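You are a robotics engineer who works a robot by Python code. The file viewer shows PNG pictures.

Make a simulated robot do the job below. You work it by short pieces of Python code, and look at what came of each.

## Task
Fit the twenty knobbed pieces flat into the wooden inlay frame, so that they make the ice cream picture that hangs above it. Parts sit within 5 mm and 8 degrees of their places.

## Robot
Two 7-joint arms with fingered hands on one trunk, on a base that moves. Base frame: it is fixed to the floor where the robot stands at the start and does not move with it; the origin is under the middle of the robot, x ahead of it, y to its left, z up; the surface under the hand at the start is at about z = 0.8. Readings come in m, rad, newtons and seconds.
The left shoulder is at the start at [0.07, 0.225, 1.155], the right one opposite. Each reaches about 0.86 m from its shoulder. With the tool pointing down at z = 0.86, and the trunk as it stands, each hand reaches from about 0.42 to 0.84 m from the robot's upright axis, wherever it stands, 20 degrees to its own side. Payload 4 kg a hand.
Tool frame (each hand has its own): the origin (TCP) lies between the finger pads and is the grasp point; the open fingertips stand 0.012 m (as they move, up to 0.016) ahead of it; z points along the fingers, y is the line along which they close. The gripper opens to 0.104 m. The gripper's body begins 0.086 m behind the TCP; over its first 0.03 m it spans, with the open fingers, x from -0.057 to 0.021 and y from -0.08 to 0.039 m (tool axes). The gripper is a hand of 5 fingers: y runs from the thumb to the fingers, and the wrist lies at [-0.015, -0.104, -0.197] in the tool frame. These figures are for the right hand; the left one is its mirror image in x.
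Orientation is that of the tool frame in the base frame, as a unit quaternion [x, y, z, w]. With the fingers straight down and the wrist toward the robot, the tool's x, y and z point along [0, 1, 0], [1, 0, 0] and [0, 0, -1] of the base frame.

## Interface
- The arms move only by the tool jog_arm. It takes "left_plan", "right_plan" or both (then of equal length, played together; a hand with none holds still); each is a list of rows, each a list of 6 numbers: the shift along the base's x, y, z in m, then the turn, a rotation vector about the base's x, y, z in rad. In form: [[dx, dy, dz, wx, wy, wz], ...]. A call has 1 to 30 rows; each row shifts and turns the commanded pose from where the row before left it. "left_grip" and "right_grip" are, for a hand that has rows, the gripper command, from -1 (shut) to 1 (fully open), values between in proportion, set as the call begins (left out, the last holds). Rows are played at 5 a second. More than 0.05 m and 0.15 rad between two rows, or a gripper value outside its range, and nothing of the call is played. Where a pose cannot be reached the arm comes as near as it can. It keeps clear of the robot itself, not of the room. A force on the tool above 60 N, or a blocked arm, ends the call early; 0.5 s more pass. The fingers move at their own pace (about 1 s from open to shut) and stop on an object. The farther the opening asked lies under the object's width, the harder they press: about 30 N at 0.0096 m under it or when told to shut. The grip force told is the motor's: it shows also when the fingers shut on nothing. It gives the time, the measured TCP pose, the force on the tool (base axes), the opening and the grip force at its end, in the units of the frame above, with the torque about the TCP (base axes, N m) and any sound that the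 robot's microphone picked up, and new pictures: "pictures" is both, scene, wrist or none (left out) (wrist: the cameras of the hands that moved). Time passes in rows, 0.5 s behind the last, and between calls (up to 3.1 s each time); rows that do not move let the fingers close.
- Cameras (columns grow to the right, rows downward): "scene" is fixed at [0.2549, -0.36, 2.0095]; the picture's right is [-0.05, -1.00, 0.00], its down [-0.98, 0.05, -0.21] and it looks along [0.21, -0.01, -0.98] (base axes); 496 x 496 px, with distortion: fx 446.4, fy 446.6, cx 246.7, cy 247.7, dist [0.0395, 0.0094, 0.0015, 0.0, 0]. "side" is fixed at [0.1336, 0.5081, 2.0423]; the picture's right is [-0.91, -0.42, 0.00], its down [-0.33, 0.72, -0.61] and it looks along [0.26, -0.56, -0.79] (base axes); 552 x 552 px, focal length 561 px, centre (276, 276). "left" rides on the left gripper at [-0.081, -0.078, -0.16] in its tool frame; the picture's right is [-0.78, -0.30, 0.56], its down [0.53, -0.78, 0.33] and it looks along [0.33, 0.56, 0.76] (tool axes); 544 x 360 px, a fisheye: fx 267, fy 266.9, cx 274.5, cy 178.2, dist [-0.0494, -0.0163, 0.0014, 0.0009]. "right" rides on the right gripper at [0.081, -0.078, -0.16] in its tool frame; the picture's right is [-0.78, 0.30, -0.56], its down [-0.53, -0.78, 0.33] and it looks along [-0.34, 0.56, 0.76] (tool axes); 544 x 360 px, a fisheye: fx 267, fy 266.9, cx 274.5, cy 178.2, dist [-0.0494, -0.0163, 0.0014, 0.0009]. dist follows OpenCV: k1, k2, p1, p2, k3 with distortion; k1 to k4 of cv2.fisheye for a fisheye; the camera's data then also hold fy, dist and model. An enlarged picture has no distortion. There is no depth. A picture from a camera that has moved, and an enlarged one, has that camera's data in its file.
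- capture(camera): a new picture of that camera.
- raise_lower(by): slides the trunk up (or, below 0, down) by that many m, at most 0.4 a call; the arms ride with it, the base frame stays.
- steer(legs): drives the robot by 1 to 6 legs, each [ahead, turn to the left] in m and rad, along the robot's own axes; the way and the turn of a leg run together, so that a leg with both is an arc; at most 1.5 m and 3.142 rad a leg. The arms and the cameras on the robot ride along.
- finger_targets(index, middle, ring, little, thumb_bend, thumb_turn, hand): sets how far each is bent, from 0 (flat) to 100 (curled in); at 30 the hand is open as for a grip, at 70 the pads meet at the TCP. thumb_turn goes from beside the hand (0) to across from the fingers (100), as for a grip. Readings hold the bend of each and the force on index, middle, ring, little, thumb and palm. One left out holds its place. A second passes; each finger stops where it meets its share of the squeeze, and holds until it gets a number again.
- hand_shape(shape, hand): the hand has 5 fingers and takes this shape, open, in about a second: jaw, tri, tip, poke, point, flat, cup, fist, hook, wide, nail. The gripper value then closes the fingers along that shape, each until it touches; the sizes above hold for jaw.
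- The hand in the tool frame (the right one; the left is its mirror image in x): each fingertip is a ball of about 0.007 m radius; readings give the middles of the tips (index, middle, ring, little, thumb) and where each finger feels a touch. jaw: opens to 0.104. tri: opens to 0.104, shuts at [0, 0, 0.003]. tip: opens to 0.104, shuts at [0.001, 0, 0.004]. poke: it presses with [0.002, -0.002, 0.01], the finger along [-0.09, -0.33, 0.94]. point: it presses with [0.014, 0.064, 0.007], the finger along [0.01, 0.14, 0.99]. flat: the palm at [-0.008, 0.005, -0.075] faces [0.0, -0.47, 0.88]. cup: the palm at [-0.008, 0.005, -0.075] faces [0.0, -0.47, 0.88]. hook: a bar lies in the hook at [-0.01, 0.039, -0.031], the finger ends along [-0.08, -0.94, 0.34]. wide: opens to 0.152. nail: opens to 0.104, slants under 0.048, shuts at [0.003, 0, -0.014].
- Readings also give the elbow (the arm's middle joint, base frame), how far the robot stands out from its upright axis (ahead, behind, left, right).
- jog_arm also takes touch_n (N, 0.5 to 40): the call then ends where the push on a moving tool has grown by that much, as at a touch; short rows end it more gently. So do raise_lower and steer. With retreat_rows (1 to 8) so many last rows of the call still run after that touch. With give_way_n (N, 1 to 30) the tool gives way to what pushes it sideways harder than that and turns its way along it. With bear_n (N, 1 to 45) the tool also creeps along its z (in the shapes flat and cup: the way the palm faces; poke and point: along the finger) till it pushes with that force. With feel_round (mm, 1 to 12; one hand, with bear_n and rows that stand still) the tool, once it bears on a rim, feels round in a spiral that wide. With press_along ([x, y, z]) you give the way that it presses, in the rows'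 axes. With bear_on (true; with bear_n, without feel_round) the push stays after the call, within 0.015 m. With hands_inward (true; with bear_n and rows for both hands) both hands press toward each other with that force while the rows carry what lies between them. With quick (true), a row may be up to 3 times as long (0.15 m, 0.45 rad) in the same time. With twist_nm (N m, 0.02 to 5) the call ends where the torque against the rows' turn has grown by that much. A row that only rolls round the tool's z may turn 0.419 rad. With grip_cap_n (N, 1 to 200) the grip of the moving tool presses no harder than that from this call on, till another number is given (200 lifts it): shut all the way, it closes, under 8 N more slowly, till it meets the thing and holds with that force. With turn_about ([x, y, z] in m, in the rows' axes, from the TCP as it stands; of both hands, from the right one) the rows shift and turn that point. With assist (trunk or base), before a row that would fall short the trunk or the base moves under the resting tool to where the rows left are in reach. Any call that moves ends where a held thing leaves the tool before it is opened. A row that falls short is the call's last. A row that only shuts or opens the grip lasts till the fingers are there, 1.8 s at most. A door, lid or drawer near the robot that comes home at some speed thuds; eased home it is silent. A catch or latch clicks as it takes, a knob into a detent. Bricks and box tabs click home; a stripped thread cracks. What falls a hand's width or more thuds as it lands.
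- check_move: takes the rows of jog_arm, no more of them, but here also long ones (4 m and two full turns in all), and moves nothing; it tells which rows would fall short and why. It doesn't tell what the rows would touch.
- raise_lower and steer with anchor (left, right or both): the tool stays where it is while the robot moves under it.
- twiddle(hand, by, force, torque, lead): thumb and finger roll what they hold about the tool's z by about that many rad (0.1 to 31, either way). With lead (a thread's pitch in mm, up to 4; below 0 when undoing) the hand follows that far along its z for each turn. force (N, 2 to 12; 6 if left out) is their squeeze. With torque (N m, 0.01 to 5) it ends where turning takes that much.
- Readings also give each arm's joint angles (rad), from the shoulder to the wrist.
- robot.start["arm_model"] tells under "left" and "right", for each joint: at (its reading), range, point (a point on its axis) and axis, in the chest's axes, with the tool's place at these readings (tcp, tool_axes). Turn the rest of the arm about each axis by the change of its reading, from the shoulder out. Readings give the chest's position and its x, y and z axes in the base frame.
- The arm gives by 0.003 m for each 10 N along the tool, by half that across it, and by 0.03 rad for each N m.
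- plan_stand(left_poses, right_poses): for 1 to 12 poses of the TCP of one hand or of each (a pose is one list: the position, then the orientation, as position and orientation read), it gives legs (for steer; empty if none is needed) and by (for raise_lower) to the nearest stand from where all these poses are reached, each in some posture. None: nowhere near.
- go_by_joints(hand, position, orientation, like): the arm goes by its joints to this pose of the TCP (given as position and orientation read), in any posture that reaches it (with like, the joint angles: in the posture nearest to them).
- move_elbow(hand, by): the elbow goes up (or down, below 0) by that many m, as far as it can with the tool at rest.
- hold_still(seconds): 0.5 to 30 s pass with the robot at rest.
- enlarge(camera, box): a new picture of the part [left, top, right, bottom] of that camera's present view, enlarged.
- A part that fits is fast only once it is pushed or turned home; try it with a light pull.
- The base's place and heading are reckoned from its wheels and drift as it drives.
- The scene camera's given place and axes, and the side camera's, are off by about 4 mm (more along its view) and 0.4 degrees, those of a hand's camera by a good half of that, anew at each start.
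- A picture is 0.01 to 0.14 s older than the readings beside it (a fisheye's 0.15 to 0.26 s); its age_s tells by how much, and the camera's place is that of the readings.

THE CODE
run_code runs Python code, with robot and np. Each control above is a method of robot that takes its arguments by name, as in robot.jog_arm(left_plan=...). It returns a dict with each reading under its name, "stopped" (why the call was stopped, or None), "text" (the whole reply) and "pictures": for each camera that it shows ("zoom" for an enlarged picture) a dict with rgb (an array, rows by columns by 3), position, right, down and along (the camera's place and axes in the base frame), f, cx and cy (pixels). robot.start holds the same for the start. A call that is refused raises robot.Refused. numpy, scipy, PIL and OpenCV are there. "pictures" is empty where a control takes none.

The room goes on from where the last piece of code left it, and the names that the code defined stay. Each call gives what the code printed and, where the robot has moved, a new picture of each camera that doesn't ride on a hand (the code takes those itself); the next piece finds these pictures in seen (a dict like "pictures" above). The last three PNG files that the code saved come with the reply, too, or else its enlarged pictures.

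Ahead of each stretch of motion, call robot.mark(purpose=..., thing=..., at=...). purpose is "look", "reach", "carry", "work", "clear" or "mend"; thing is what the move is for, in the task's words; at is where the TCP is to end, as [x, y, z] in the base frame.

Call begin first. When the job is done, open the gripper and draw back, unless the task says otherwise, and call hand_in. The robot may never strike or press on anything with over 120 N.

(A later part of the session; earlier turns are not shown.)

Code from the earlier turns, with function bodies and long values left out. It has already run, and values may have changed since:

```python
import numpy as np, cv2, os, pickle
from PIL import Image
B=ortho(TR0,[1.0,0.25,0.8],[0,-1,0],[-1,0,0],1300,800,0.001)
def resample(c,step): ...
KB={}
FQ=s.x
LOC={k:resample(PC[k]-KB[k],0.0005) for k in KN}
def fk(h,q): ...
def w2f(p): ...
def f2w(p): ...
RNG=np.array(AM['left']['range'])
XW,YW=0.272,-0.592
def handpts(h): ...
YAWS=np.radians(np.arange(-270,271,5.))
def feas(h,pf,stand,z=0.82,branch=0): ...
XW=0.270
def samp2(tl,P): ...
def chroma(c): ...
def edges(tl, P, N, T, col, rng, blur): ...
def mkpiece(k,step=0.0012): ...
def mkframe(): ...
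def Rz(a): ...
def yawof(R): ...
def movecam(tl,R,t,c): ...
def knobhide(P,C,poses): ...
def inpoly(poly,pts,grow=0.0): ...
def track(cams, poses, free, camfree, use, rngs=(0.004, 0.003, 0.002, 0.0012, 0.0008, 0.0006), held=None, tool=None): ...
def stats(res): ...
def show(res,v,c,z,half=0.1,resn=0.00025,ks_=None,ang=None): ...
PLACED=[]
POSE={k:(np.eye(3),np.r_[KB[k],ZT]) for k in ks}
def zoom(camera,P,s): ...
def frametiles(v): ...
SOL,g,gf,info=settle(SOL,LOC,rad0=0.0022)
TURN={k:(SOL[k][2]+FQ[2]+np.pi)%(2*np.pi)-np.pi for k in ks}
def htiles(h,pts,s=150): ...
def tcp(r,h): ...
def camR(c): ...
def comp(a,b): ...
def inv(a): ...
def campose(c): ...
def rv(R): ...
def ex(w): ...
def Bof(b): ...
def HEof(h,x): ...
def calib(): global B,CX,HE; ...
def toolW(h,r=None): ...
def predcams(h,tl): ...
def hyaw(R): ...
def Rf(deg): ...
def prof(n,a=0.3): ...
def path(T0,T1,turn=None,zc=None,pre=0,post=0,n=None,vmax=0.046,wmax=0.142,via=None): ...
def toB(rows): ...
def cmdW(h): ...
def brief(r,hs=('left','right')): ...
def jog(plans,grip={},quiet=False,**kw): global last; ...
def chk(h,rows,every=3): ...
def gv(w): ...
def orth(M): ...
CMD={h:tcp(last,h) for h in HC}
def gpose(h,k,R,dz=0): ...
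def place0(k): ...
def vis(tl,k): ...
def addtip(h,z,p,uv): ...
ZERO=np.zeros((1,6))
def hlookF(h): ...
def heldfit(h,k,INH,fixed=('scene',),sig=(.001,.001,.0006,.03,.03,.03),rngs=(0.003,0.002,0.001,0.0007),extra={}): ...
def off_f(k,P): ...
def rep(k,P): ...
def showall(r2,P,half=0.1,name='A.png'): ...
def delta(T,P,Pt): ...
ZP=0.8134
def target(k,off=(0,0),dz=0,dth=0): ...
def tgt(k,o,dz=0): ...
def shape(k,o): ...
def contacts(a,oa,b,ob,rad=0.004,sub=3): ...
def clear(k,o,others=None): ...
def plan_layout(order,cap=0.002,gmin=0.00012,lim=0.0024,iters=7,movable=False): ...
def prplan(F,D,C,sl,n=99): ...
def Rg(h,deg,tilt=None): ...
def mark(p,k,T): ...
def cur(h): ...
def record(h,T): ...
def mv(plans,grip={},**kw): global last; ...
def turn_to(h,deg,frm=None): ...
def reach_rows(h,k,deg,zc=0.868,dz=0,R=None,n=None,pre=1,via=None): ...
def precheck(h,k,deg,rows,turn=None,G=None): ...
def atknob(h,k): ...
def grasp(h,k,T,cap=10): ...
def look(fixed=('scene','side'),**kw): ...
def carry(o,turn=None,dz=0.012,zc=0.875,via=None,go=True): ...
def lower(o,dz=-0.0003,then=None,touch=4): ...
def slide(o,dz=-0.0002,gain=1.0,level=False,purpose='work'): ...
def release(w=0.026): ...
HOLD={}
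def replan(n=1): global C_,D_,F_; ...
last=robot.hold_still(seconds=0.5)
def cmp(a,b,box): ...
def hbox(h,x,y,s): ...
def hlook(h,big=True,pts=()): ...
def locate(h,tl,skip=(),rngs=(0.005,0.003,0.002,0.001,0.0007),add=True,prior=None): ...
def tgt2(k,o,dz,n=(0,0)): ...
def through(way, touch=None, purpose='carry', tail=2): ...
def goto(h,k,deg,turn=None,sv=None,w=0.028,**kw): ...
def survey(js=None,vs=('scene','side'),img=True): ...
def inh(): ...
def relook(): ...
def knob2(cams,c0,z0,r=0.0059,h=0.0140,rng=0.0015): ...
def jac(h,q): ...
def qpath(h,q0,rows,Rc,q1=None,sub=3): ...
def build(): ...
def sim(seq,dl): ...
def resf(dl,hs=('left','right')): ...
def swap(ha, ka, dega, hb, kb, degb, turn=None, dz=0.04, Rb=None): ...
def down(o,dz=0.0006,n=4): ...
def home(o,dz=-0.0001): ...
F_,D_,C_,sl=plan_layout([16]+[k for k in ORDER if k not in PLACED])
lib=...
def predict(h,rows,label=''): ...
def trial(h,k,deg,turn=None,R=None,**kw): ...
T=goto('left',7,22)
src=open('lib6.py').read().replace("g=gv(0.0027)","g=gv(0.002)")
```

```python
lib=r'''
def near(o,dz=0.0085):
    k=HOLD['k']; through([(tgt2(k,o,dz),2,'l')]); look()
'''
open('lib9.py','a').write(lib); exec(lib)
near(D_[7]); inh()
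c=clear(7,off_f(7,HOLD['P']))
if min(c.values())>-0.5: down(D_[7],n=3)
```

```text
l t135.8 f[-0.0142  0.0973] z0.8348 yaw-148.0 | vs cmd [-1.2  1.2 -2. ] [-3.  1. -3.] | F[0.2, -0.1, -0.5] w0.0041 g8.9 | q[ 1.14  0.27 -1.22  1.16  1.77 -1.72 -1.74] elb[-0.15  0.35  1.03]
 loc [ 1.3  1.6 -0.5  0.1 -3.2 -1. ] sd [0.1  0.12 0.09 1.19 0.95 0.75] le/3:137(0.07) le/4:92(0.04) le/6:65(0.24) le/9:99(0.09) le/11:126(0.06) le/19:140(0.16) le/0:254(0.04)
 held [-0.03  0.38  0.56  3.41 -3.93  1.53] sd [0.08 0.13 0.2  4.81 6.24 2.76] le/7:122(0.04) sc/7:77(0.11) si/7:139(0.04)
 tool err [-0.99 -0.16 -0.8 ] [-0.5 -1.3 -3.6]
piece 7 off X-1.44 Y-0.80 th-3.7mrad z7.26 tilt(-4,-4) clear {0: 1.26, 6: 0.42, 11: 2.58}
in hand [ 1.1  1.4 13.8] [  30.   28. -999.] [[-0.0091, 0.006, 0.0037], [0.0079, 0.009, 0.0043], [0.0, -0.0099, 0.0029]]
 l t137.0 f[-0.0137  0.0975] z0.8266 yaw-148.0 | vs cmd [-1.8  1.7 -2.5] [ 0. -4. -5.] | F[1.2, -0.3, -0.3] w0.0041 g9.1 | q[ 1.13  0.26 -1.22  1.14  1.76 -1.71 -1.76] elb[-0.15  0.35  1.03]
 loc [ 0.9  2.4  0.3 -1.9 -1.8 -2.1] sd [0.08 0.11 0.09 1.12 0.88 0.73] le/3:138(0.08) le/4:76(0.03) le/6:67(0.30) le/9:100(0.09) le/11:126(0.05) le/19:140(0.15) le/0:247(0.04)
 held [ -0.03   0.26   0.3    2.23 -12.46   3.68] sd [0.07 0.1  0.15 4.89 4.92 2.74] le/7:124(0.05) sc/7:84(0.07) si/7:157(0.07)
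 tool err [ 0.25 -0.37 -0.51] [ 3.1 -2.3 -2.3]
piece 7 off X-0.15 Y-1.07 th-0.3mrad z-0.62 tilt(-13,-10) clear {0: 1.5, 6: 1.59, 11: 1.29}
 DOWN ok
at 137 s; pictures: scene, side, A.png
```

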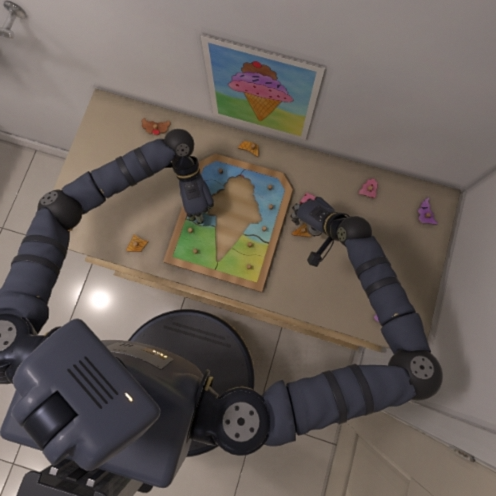

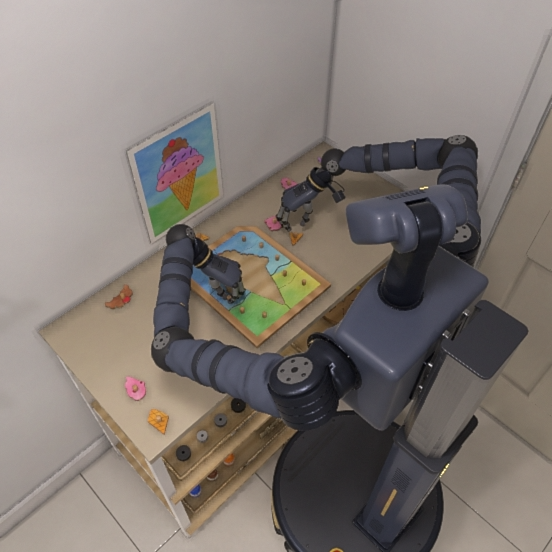

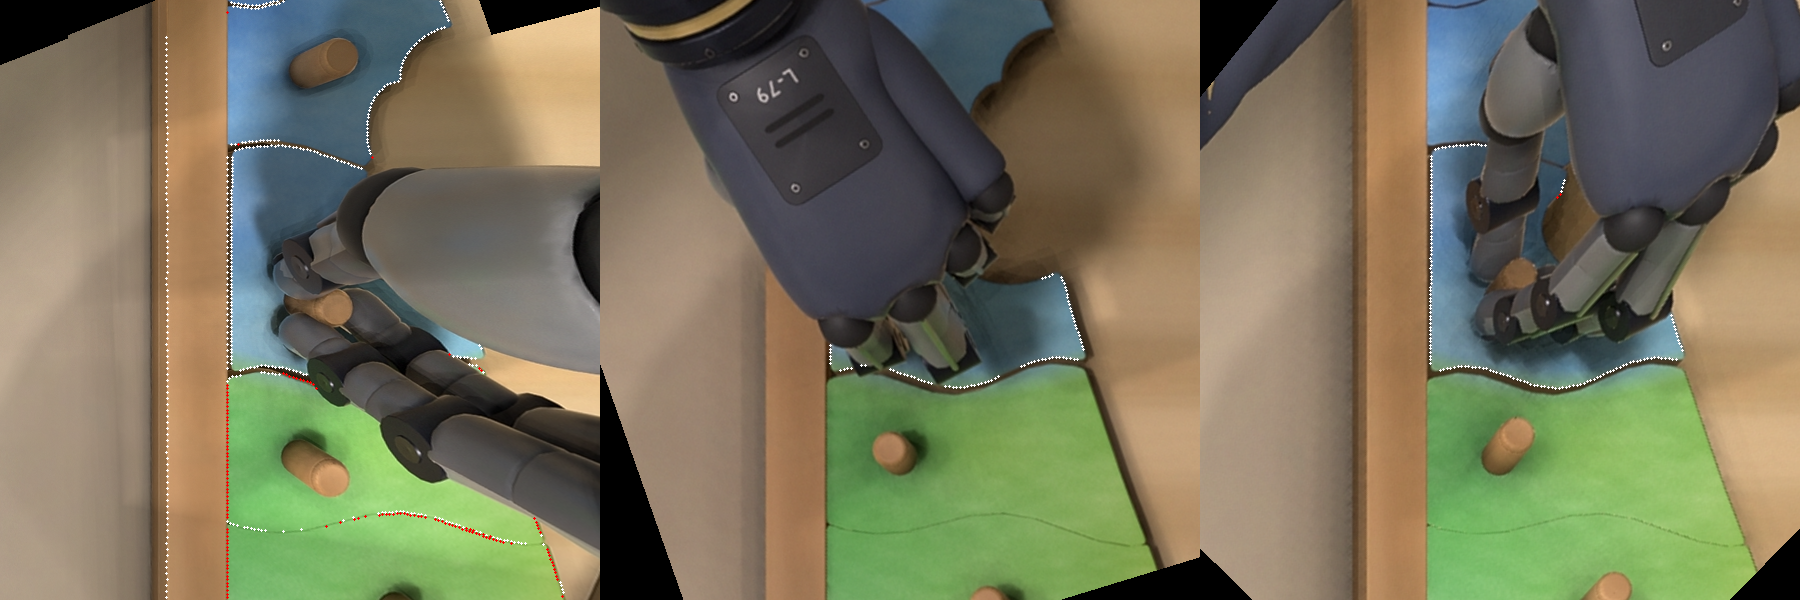

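```python
src=open('lib2.py').read().replace("        if r['stopped'] or np.linalg.norm(tcp(r,h)[1]-CMD[h][1])>0.004: CMD[h]=tcp(r,h)","        Rr,pr=tcp(r,h)\n        if r['stopped'] or np.linalg.norm(pr-CMD[h][1])>0.008: CMD[h]=(Rr,pr)\n        else: CMD[h]=(ex(0.25*rv(Rr@CMD[h][0].T))@CMD[h][0],CMD[h][1]+0.25*(pr-CMD[h][1]))")
open('lib2.py','w').write(src); exec(src)
CMD['left']=(CMD['left'][0],CMD['left'][1]+[-0.0015,0.0012,-0.0015])
home([-0.0006,0.0006,0])
P=HOLD['P']; POSE[7]=(Rz(yawof(P[0])),np.r_[P[1][:2],ZP]); PLACED.append(7)
for order in ([17,10,2,20,13,9,8,5,12,14],[17,10,2,13,20,12,5,9,8,14],[17,13,20,12,2,10,9,8,5,14],[17,13,12,2,10,20,5,9,8,14],[17,13,2,10,9,8,5,12,20,14],[17,10,2,13,12,20,5,14,9,8],[17,10,2,13,12,20,5,8,9,14],[17,10,9,8,2,13,12,20,5,14]):
    prplan(*plan_layout(order),n=0)
```

```text
l t138.3 f[-0.0136  0.0979] z0.8273 yaw-147.6 | vs cmd [-0.1 -0.9  0.2] [-0. -1.  1.] | F[-0.8, -0.3, 0.0] w0.0043 g2.6 | q[ 1.13  0.27 -1.22  1.14  1.76 -1.71 -1.76] elb[-0.15  0.35  1.03]
 loc [ 1.3  0.2 -0.7 -1.3  0.3 -1.3] sd [0.08 0.11 0.09 1.1  0.89 0.73] le/3:139(0.07) le/4:75(0.03) le/6:62(0.29) le/9:99(0.08) le/11:133(0.04) le/19:151(0.15) le/0:217(0.03)
 held [-0.24 -0.17 -0.02 -2.62  4.97  4.02] sd [0.07 0.1  0.15 5.1  5.14 2.39] le/7:123(0.05) sc/7:86(0.04) si/7:164(0.05)
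 tool err [ 0.97 -0.59  0.25] [0.1 0.1 7.7]
piece 7 off X0.22 Y-0.23 th11.7mrad z-0.88 tilt(-9,-6) clear {0: 0.1, 6: 2.08, 11: 1.2}
 clearances {17: 2.0, 10: 2.0, 2: 0.8, 20: 2.0, 13: 1.6, 9: 2.0, 8: 1.0, 5: 0.9, 12: 0.9, 14: 1.7} slack 0.00
 clearances {17: 2.0, 10: 2.0, 2: 0.8, 13: 2.0, 20: 0.9, 12: 0.9, 5: 1.1, 9: 2.0, 8: 1.0, 14: 1.6} slack 0.00
 clearances {17: 2.0, 13: 2.0, 20: 1.1, 12: 0.9, 2: 0.2, 10: 2.0, 9: 2.0, 8: 0.9, 5: 1.0, 14: 1.7} slack 0.00
 clearances {17: 2.0, 13: 2.0, 12: 0.6, 2: 0.5, 10: 2.0, 20: 1.1, 5: 1.0, 9: 2.0, 8: 1.0, 14: 1.4} slack 0.00
 clearances {17: 2.0, 13: 2.0, 2: 0.6, 10: 2.0, 9: 2.0, 8: 0.9, 5: 1.9, 12: 0.5, 20: 1.2, 14: 1.3} slack 0.00
 clearances {17: 2.0, 10: 2.0, 2: 0.8, 13: 2.0, 12: 0.8, 20: 1.1, 5: 0.9, 14: 1.9, 9: 2.0, 8: 1.5} slack 0.00
 clearances {17: 2.0, 10: 2.0, 2: 0.8, 13: 2.0, 12: 0.9, 20: 0.9, 5: 1.1, 8: 2.0, 9: 1.2, 14: 1.7} slack 0.00
 clearances {17: 2.0, 10: 2.0, 9: 2.0, 8: 1.0, 2: 0.8, 13: 2.0, 12: 0.9, 20: 0.8, 5: 1.0, 14: 1.6} slack 0.00
at 138 s; pictures: scene, side, A.png
```

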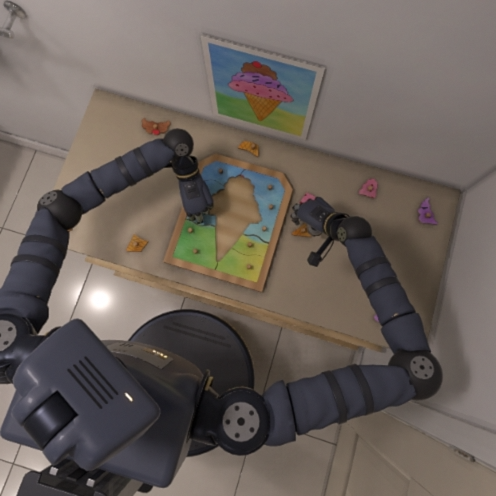

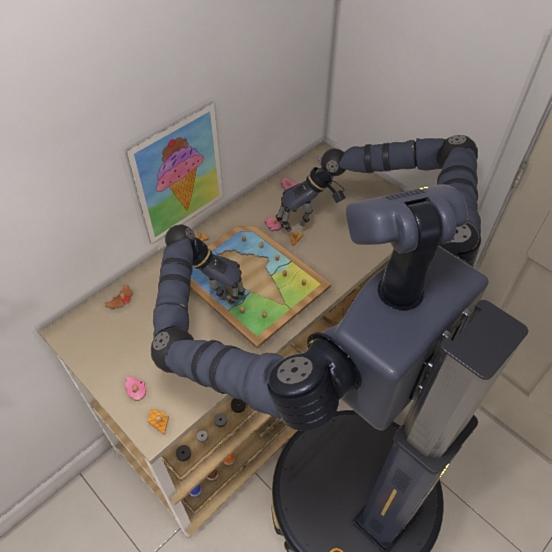

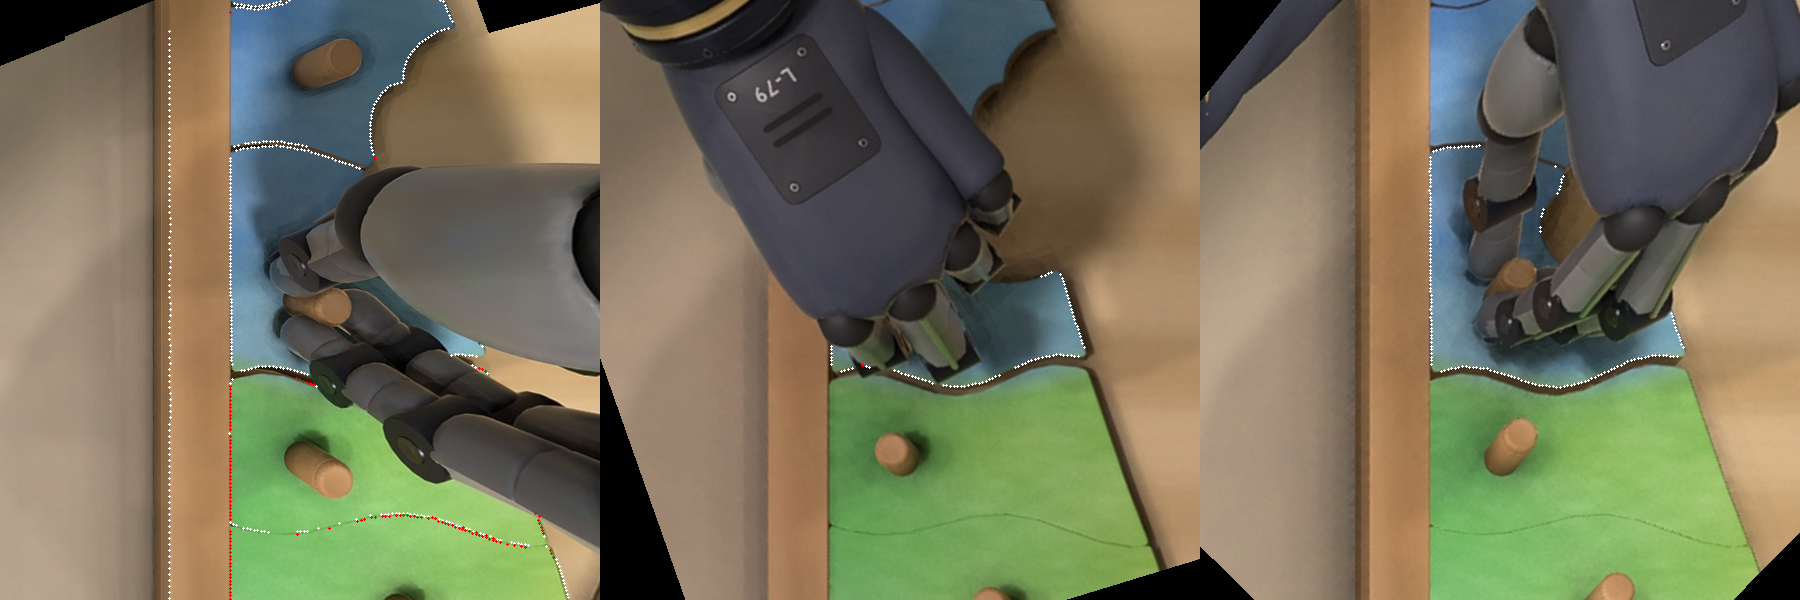

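```python
home([-0.0007,0.0006,-0.002])
def standnow():
    c=B[0]@np.array(last['chest position'])+B[1]; Rc=B[0]@np.array(last['chest axes']).T
    return np.r_[w2f(c),yawof(Rc)-FQ[2],c[2]]
st=standnow(); print(st)
def table(k,h,stand,turn):
    a=feas(h,w2f(KB[k]),stand); b=feas(h,SOL[k][:2],stand,z=0.83); t=np.radians(turn); bb=np.interp(YAWS+t,YAWS,b,-1,-1); sc=np.minimum(a,bb)
    print(' ',k,'turn',round(turn),' '.join('%d:%.2f/%.2f'%(round(np.degrees(y)),p,q) for y,p,q,s in zip(YAWS,a,bb,sc) if s>0 and (-225<np.degrees(y)<225) and round(np.degrees(y))%10==0))
for hd in(-12,-16,-20):
    s=(st[0],st[1],np.radians(hd),st[3]); print(hd)
    table(2,'left',s,np.degrees(TURN[2])-360); table(10,'left',s,np.degrees(TURN[10]))
```

```text
l t139.2 f[-0.0137  0.0989] z0.8253 yaw-148.3 | vs cmd [ 0.7 -0.8 -1.6] [ 1. -3.  2.] | F[0.1, -0.8, 1.6] w0.0044 g2.6 | q[ 1.13  0.27 -1.22  1.14  1.76 -1.71 -1.77] elb[-0.15  0.35  1.03]
 loc [ 1.2  0.7 -1.9 -2.  -0.8 -0.7] sd [0.08 0.11 0.09 1.12 0.87 0.74] le/3:138(0.07) le/4:72(0.03) le/6:57(0.29) le/9:98(0.10) le/11:149(0.05) le/19:155(0.14) le/0:217(0.04)
 held [ 0.17 -0.24  0.27  8.01 -0.7   2.51] sd [0.09 0.14 0.21 6.12 5.62 3.17] le/7:117(0.07) sc/7:69(0.13) si/7:161(0.08)
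 tool err [-0.33 -0.2   0.16] [-1.3 -0.5  0.2]
piece 7 off X-0.78 Y0.21 th0.7mrad z-0.67 tilt(-8,-12) clear {0: 0.16, 6: 1.44, 11: 2.31}
[-0.51112899  0.0499313   0.01722297  1.15669542]
-12
  2 turn -189 -80:0.07/0.24 50:0.32/0.07 60:0.10/0.22
  10 turn -176 0:0.03/0.58 10:0.03/0.64 20:0.04/0.71 30:0.05/0.76 40:0.07/0.86
-16
  2 turn -189 -80:0.07/0.32 -70:0.05/0.25 -60:0.05/0.12 40:0.31/0.10 50:0.32/0.23 60:0.10/0.38
  10 turn -176 0:0.03/0.60 10:0.03/0.66 20:0.04/0.73 30:0.05/0.78 40:0.07/0.83 50:0.08/0.77
-20
  2 turn -189 -80:0.07/0.27 -70:0.05/0.21 -60:0.05/0.15 -50:0.06/0.09 -40:0.08/0.02 -30:0.11/0.01 20:0.28/0.06 30:0.29/0.12 40:0.31/0.18 50:0.32/0.27 60:0.10/0.38
  10 turn -176 0:0.03/0.62 10:0.03/0.68 20:0.04/0.76 30:0.05/0.80 40:0.07/0.77 50:0.08/0.70
at 139 s; pictures: scene, side, A.png
```

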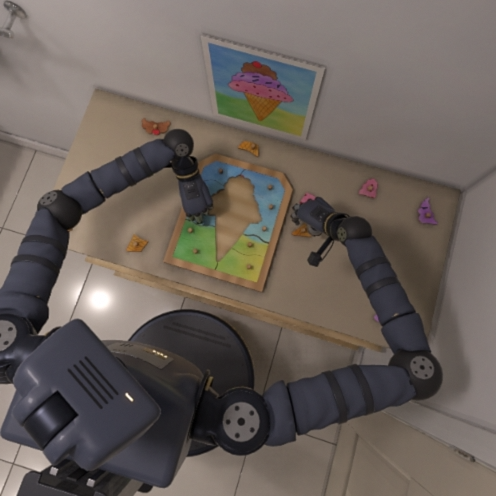

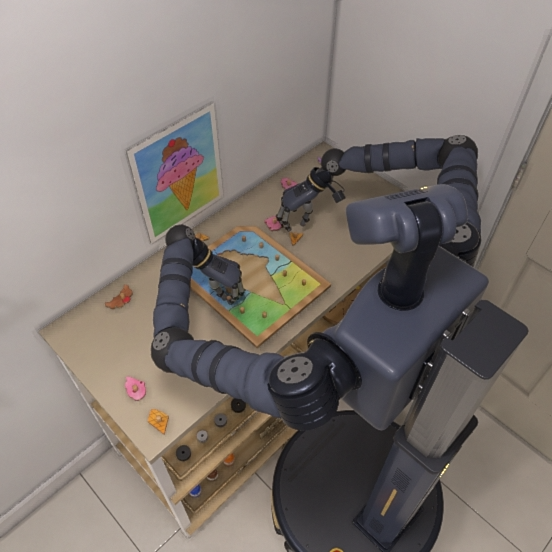

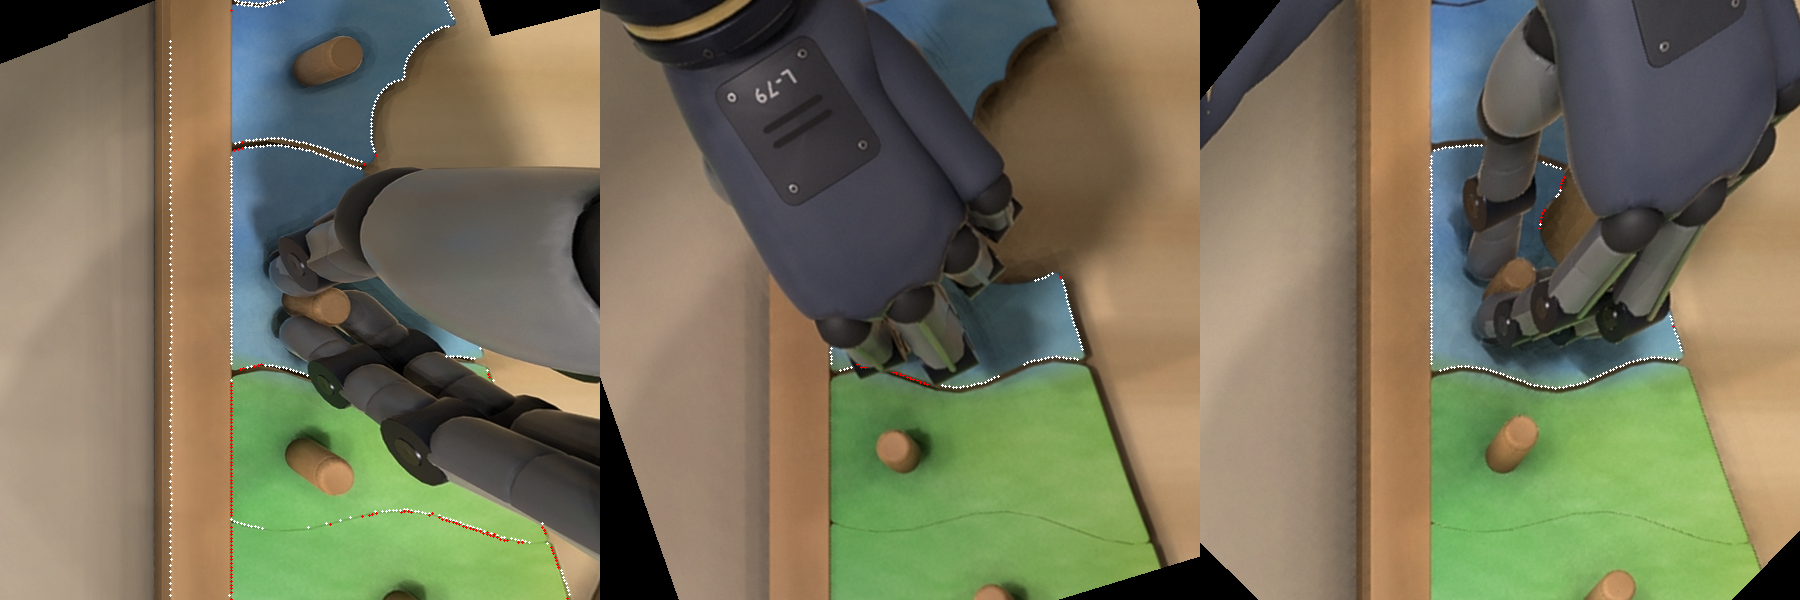

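```python
ORDER=[17,2,10,9,8,13,12,20,5,14]
release()
def prepivot(T,deg):
    c=np.r_[f2w(standnow()[:2]),0]; R=Rz(-np.radians(deg)); return R@T[0],c+R@(T[1]-c)
Gw=prepivot(gpose('left',2,Rg('left',48),0.05),-18); print(w2f(Gw[1]))
ra=path(cmdW('left'),Gw,turn=turn_to('left',66),zc=0.88,pre=1); print(len(ra),chk('left',ra)); predict('left',ra)
def swap2(ha,ra,hb,kb,degb,turn=None,Rb=None,via=None):
    c=chk(ha,ra); assert c.startswith('every'),c
    tl=hlook(hb); res,cpw=locate(hb,tl); Tb=comp(cpw,inv(HE[hb])); record(hb,Tb)
    G=gpose(hb,kb,Rg(hb,degb) if Rb is None else Rb); rb=path(Tb,G,zc=Tb[1][2]-0.008,post=2,turn=turn_to(hb,degb,Tb),via=via)
    n=max(len(ra),len(rb)); rb=np.vstack([np.zeros((n-len(rb),6)),rb]); ra=np.vstack([ra,np.zeros((n-len(ra),6))])
    mark('reach',kb,G); mv({ha:np.vstack([ra,ZERO]),hb:np.vstack([rb,ZERO,ZERO])},{ha:gv(0.028),hb:gv(0.028)})
    T=atknob(hb,kb); precheck(hb,kb,degb,np.zeros((1,6)),turn,T); survey(); return T
```

```text
[0.08919649 0.49860575]
30 every row is in reach
   joint margins [1.77 0.67 1.35 0.66 1.05 0.25 1.23] elbow zmin 1.03 Ymin 0.35 walls [0.106 0.626] q6 min 0.99
at 141 s; pictures: scene, side
```

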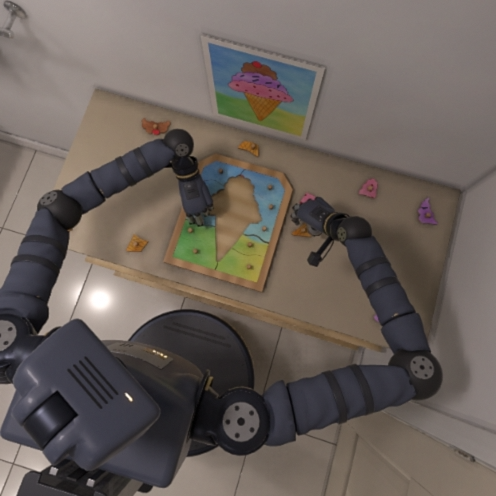

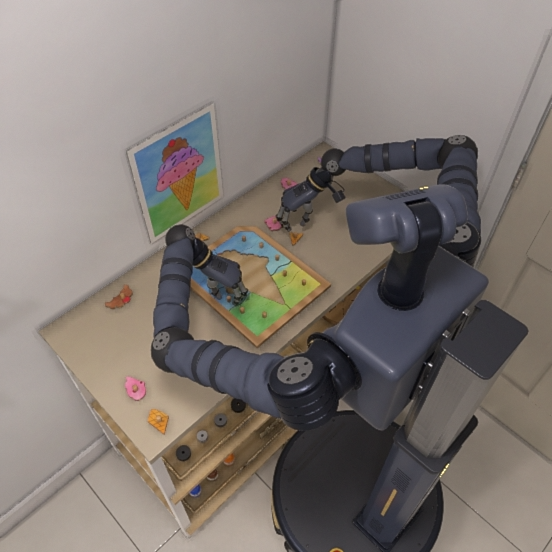

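```python
ra=path(cmdW('left'),Gw,turn=turn_to('left',66),zc=0.88,pre=1,wmax=0.1495); print(len(ra))
T=swap2('left',ra,'right',17,60); replan()
```

```text
28
 loc [-0.2  0.2 -0.4 -1.7  0.3 -0.7] sd [0.1  0.07 0.17 0.7  0.55 0.44] ri/1:169(0.14) ri/3:176(0.18) ri/4:234(0.10) ri/6:83(0.05) ri/7:72(0.10) ri/11:158(0.12) ri/14:36(0.12) ri/15:151(0.15) ri/16:63(0.29) ri/17:103(0.04) ri/18:162(0.11) ri/19:48(0.17) ri/0:125(0.03)
 l t147.1 f[0.089  0.4979] z0.8705 yaw66.0 | vs cmd [-0.5 -0.6  0.1] [6. 2. 1.] | F[-0.3, 0.3, -0.5] w0.0290 g0.1 | q[ 1.    0.87 -0.97  1.47  0.54 -1.67  1.53] elb[-0.25  0.52  1.04]
 r t147.1 f[ 0.0254 -0.199 ] z0.8224 yaw59.4 | vs cmd [ 1.4  0.6 -1.9] [-6. -5. -9.] | F[0.0, 0.4, 0.6] w0.0263 g0.0 | q[ 1.42  1.09 -1.79  1.67  1.87 -0.65 -0.67] elb[-0.26 -0.45  1.13]
 loc [-0.3  0.1 -0.4 -0.7  0.9 -0.6] sd [0.11 0.09 0.19 0.63 0.64 0.48] ri/1:171(0.10) ri/3:106(0.14) ri/4:238(0.08) ri/6:73(0.12) ri/7:127(0.11) ri/10:82(0.15) ri/11:168(0.14) ri/14:28(0.21) ri/15:153(0.12) ri/16:101(0.24) ri/17:61(0.10) ri/18:174(0.11) ri/0:96(0.06)
 knob in tool [-0.7 -1.1 16.1]
check 17 every row is in reach
  frame chg [-0.    0.02 -0.03] sc/0:412(0.09) si/0:570(0.04)
  piece 7 off X-0.53 Y0.39 th-6.2mrad z-1.27 tilt(-6,-1) chg [ 0.2  0.2 -6.9] sd [0.05 0.05 0.16 2.46] 
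  offs {18: [0.4, -0.5, 1.5], 16: [1.4, -0.4, 3.8], 19: [-0.3, 0.5, -4.6], 4: [0.7, 0.1, -1.5], 6: [-1.4, 0.5, -1.3], 3: [-0.4, -0.8, -3.4], 11: [0.8, 0.5, -0.7], 15: [2.3, -0.6, 6.7], 1: [-0.8, -0.6, -6.8], 7: [-0.5, 0.4, -6.2]}
 17 final [ 0.  -0.2  0. ] drop [ 1.  -0.2  0. ] clear 2.00
 clearances {17: 2.0, 2: 0.8, 10: 2.0, 9: 2.0, 8: 1.7, 13: 2.0, 12: 0.8, 20: 1.0, 5: 1.4, 14: 1.5} slack 0.00
at 147 s; pictures: scene, side, B.png
```

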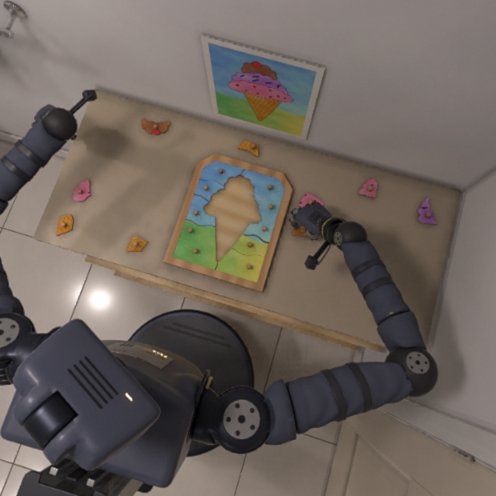

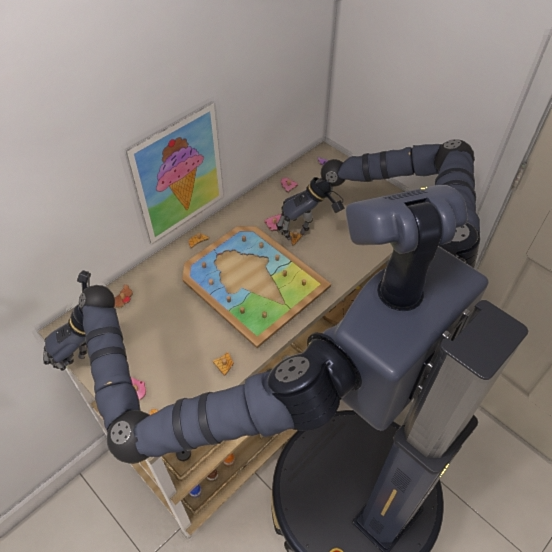

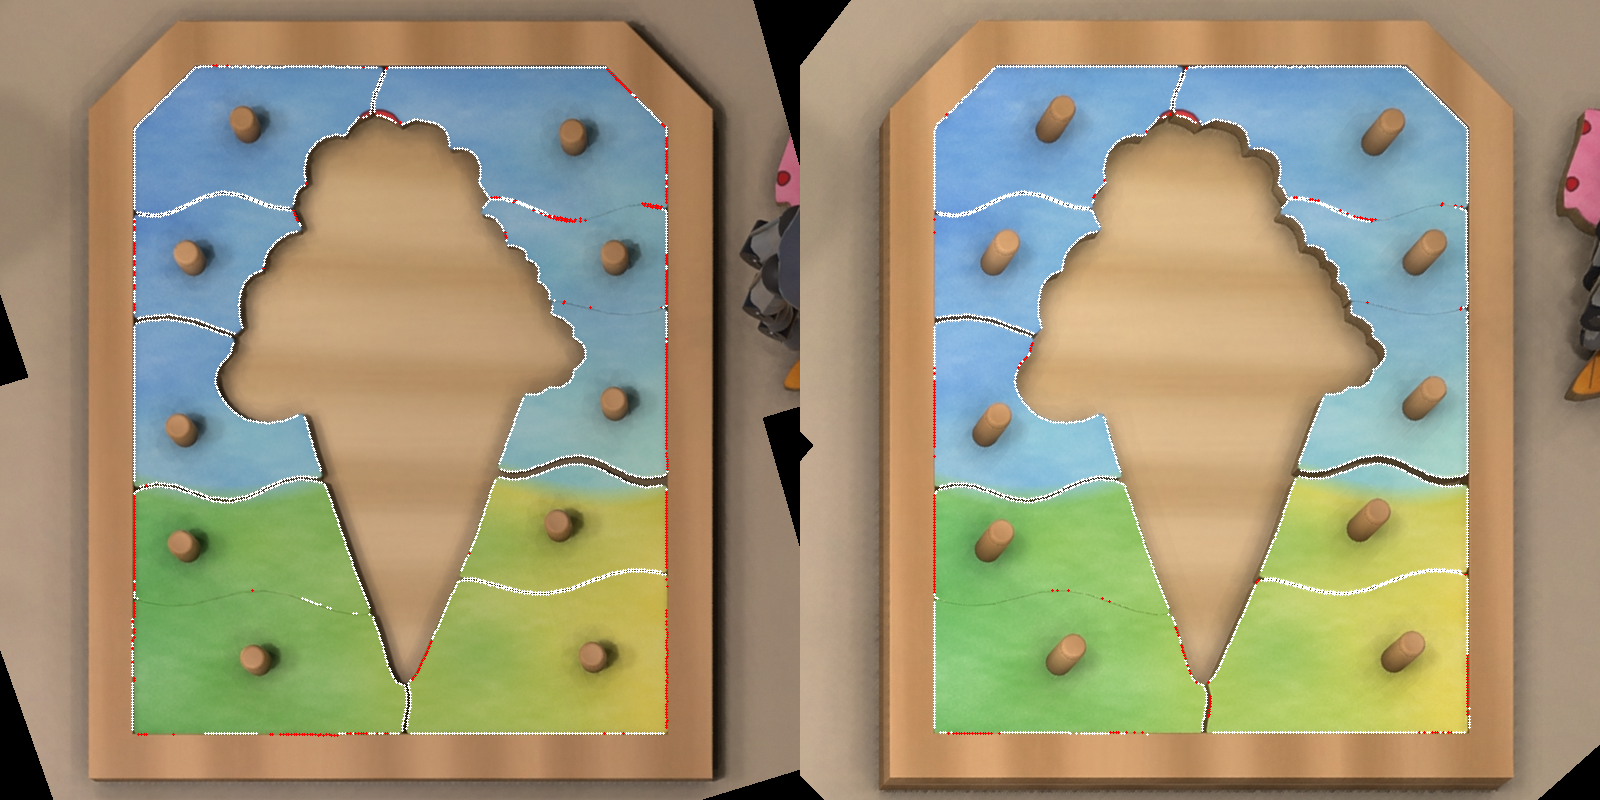

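```python
import inspect
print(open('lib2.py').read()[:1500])
print(D_[17]*1e3,F_[17]*1e3)
for o in [(1,-0.2),(2,-0.2),(2.5,-0.2)]: print(o,clear(17,np.r_[np.array(o)*1e-3,0]))
grasp('right',17,T)
o17=np.array([0.002,-0.0002,0])
if carry(o17,dz=0.013): look(); inh()
```

```text
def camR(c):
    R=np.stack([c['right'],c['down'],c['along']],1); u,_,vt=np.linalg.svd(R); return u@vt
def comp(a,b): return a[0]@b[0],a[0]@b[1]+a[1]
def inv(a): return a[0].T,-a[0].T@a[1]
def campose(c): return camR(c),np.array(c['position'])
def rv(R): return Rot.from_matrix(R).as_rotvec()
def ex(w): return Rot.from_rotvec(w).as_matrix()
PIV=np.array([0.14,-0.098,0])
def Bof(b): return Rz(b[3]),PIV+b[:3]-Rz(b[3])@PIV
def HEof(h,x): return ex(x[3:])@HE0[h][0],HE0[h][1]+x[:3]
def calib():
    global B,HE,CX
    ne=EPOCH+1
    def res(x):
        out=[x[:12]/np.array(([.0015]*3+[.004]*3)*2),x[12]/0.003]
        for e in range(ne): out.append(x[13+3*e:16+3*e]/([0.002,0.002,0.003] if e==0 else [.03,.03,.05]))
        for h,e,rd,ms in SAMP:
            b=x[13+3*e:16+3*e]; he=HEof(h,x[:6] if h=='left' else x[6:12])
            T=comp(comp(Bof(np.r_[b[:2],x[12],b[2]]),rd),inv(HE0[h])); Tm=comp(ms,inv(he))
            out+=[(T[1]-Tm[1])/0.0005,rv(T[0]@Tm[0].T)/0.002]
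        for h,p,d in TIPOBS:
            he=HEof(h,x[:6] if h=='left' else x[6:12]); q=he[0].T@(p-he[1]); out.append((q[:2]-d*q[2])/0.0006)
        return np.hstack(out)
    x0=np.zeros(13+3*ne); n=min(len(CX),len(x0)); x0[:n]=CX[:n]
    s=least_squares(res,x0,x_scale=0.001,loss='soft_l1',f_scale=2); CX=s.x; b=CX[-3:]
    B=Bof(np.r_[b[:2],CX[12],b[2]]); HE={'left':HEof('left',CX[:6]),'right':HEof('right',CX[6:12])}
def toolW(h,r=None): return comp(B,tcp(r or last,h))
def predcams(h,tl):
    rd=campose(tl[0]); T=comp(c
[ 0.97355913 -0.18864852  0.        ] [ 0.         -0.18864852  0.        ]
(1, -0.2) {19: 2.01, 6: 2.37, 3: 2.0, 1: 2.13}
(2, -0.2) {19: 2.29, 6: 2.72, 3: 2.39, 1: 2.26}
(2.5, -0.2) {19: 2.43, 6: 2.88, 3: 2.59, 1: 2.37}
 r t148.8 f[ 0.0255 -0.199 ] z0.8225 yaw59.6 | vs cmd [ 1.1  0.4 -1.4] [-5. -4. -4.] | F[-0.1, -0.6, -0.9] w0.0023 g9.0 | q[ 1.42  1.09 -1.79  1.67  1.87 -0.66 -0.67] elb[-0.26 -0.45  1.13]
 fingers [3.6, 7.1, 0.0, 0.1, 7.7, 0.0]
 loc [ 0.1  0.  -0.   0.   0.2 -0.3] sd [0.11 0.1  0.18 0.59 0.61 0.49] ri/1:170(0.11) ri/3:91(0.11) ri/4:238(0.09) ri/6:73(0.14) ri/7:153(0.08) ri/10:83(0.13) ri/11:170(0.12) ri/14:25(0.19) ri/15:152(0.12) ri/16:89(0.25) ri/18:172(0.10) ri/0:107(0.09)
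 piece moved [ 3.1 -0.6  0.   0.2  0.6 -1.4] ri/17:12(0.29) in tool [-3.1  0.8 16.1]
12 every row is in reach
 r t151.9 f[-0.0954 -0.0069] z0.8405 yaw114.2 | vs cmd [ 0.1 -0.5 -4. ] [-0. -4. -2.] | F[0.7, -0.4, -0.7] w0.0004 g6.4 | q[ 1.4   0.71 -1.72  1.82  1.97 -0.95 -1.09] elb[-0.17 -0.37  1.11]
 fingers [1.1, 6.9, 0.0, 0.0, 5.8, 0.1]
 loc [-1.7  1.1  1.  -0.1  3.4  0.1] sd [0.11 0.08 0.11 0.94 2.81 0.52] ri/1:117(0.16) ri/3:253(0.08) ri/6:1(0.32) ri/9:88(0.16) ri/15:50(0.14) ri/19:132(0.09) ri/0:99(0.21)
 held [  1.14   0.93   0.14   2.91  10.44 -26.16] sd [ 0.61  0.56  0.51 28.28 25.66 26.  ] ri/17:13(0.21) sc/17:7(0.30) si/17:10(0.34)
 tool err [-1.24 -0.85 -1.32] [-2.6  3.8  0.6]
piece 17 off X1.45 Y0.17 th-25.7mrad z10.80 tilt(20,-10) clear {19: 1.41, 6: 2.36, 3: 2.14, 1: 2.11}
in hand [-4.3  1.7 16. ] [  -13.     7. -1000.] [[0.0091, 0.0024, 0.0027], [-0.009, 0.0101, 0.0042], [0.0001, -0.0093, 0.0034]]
at 152 s; pictures: scene, side, C.png, A.png
```

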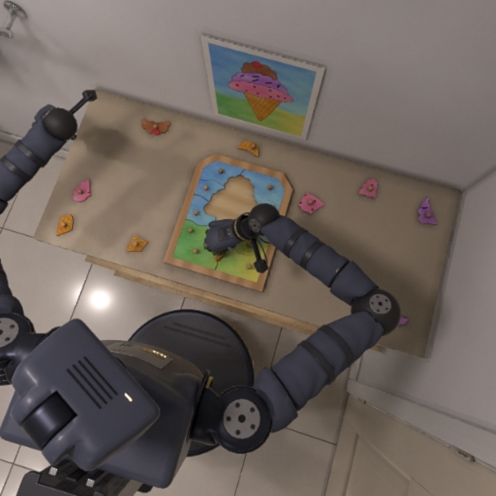

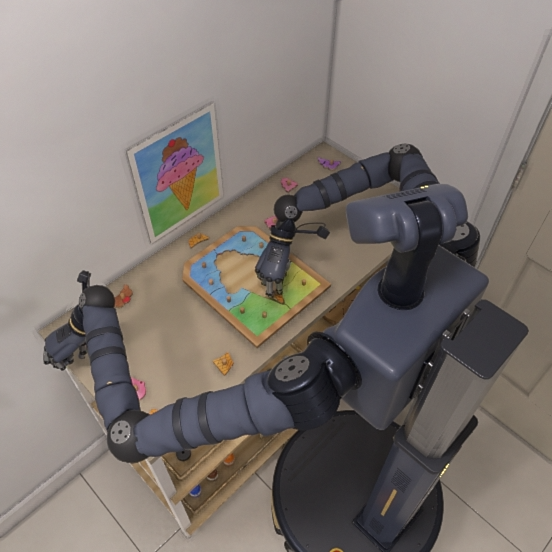

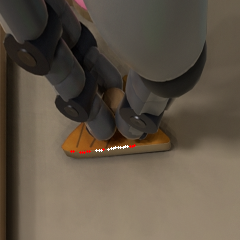

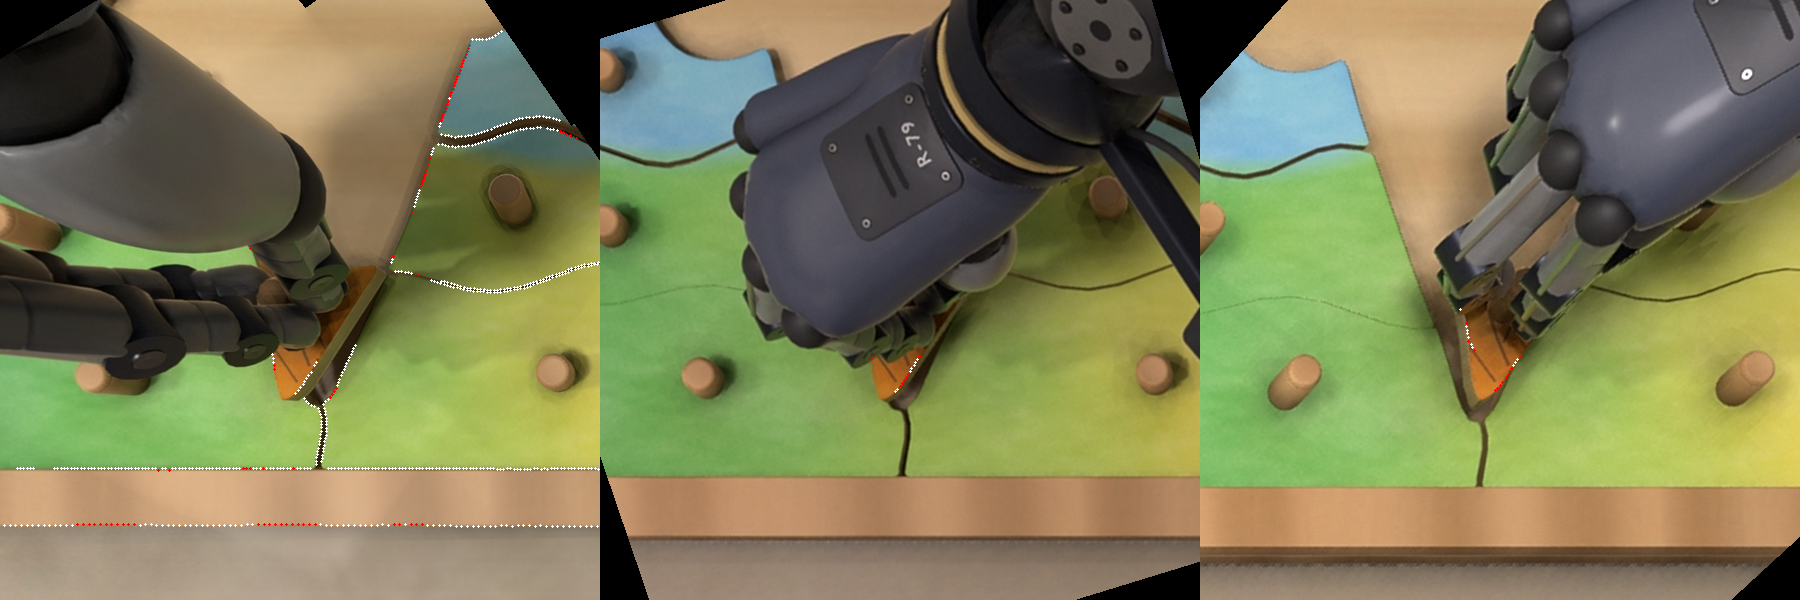

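```python
from PIL import ImageDraw
def overlay(cams,k,P,half=0.04,npx=600,name='A.png',draw=True,gain=1.5):
    out=[]
    for v,tl in cams.items():
        z=P[1][2]; c=P[1]+P[0][:,:2]@((LOC[k].max(0)+LOC[k].min(0))/2); resn=2*half/npx
        e1=Rz(FQ[2])@[0,-1,0]; e2=Rz(FQ[2])@[-1,0,0]; o=np.r_[c[:2],z]-half*(e1+e2); C=tl[0]['position']
        u,w=np.meshgrid(np.arange(npx),np.arange(npx)); im=samp2(tl,o+u[...,None]*resn*e1+w[...,None]*resn*e2)[0]; im=np.ascontiguousarray((im*gain).clip(0,255).astype(np.uint8))
        def px(Q):
            Q=C+(Q-C)*((z-C[2])/(Q[:,2]-C[2]))[:,None]-o; return np.stack([Q@e1,Q@e2],1)/resn
        if draw:
            L=resample(LOC[k],0.0012)
            for zz,col in[(0,(255,255,255)),(-0.006,(0,255,255))]:
                for q in px(np.c_[L,np.full(len(L),zz)]@P[0].T+P[1]): cv2.circle(im,(int(round(q[0])),int(round(q[1]))),1,col,-1)
            a=np.linspace(0,2*np.pi,24,endpoint=False)
            for zz in(0,0.015):
                for q in px(np.c_[0.006*np.cos(a),0.006*np.sin(a),np.full(24,zz)]@P[0].T+P[1]): cv2.circle(im,(int(round(q[0])),int(round(q[1]))),1,(255,0,255),-1)
        out.append(im)
    im=np.hstack(out)
    if name: Image.fromarray(im).save(name)
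    return im
cams=HOLD['r2']['cams']
Image.fromarray(np.vstack([overlay(cams,17,HOLD['P'],name=None),overlay(cams,17,HOLD['P'],name=None,draw=False)])).save('A.png')
```

```text
at 152 s; pictures: A.png
```

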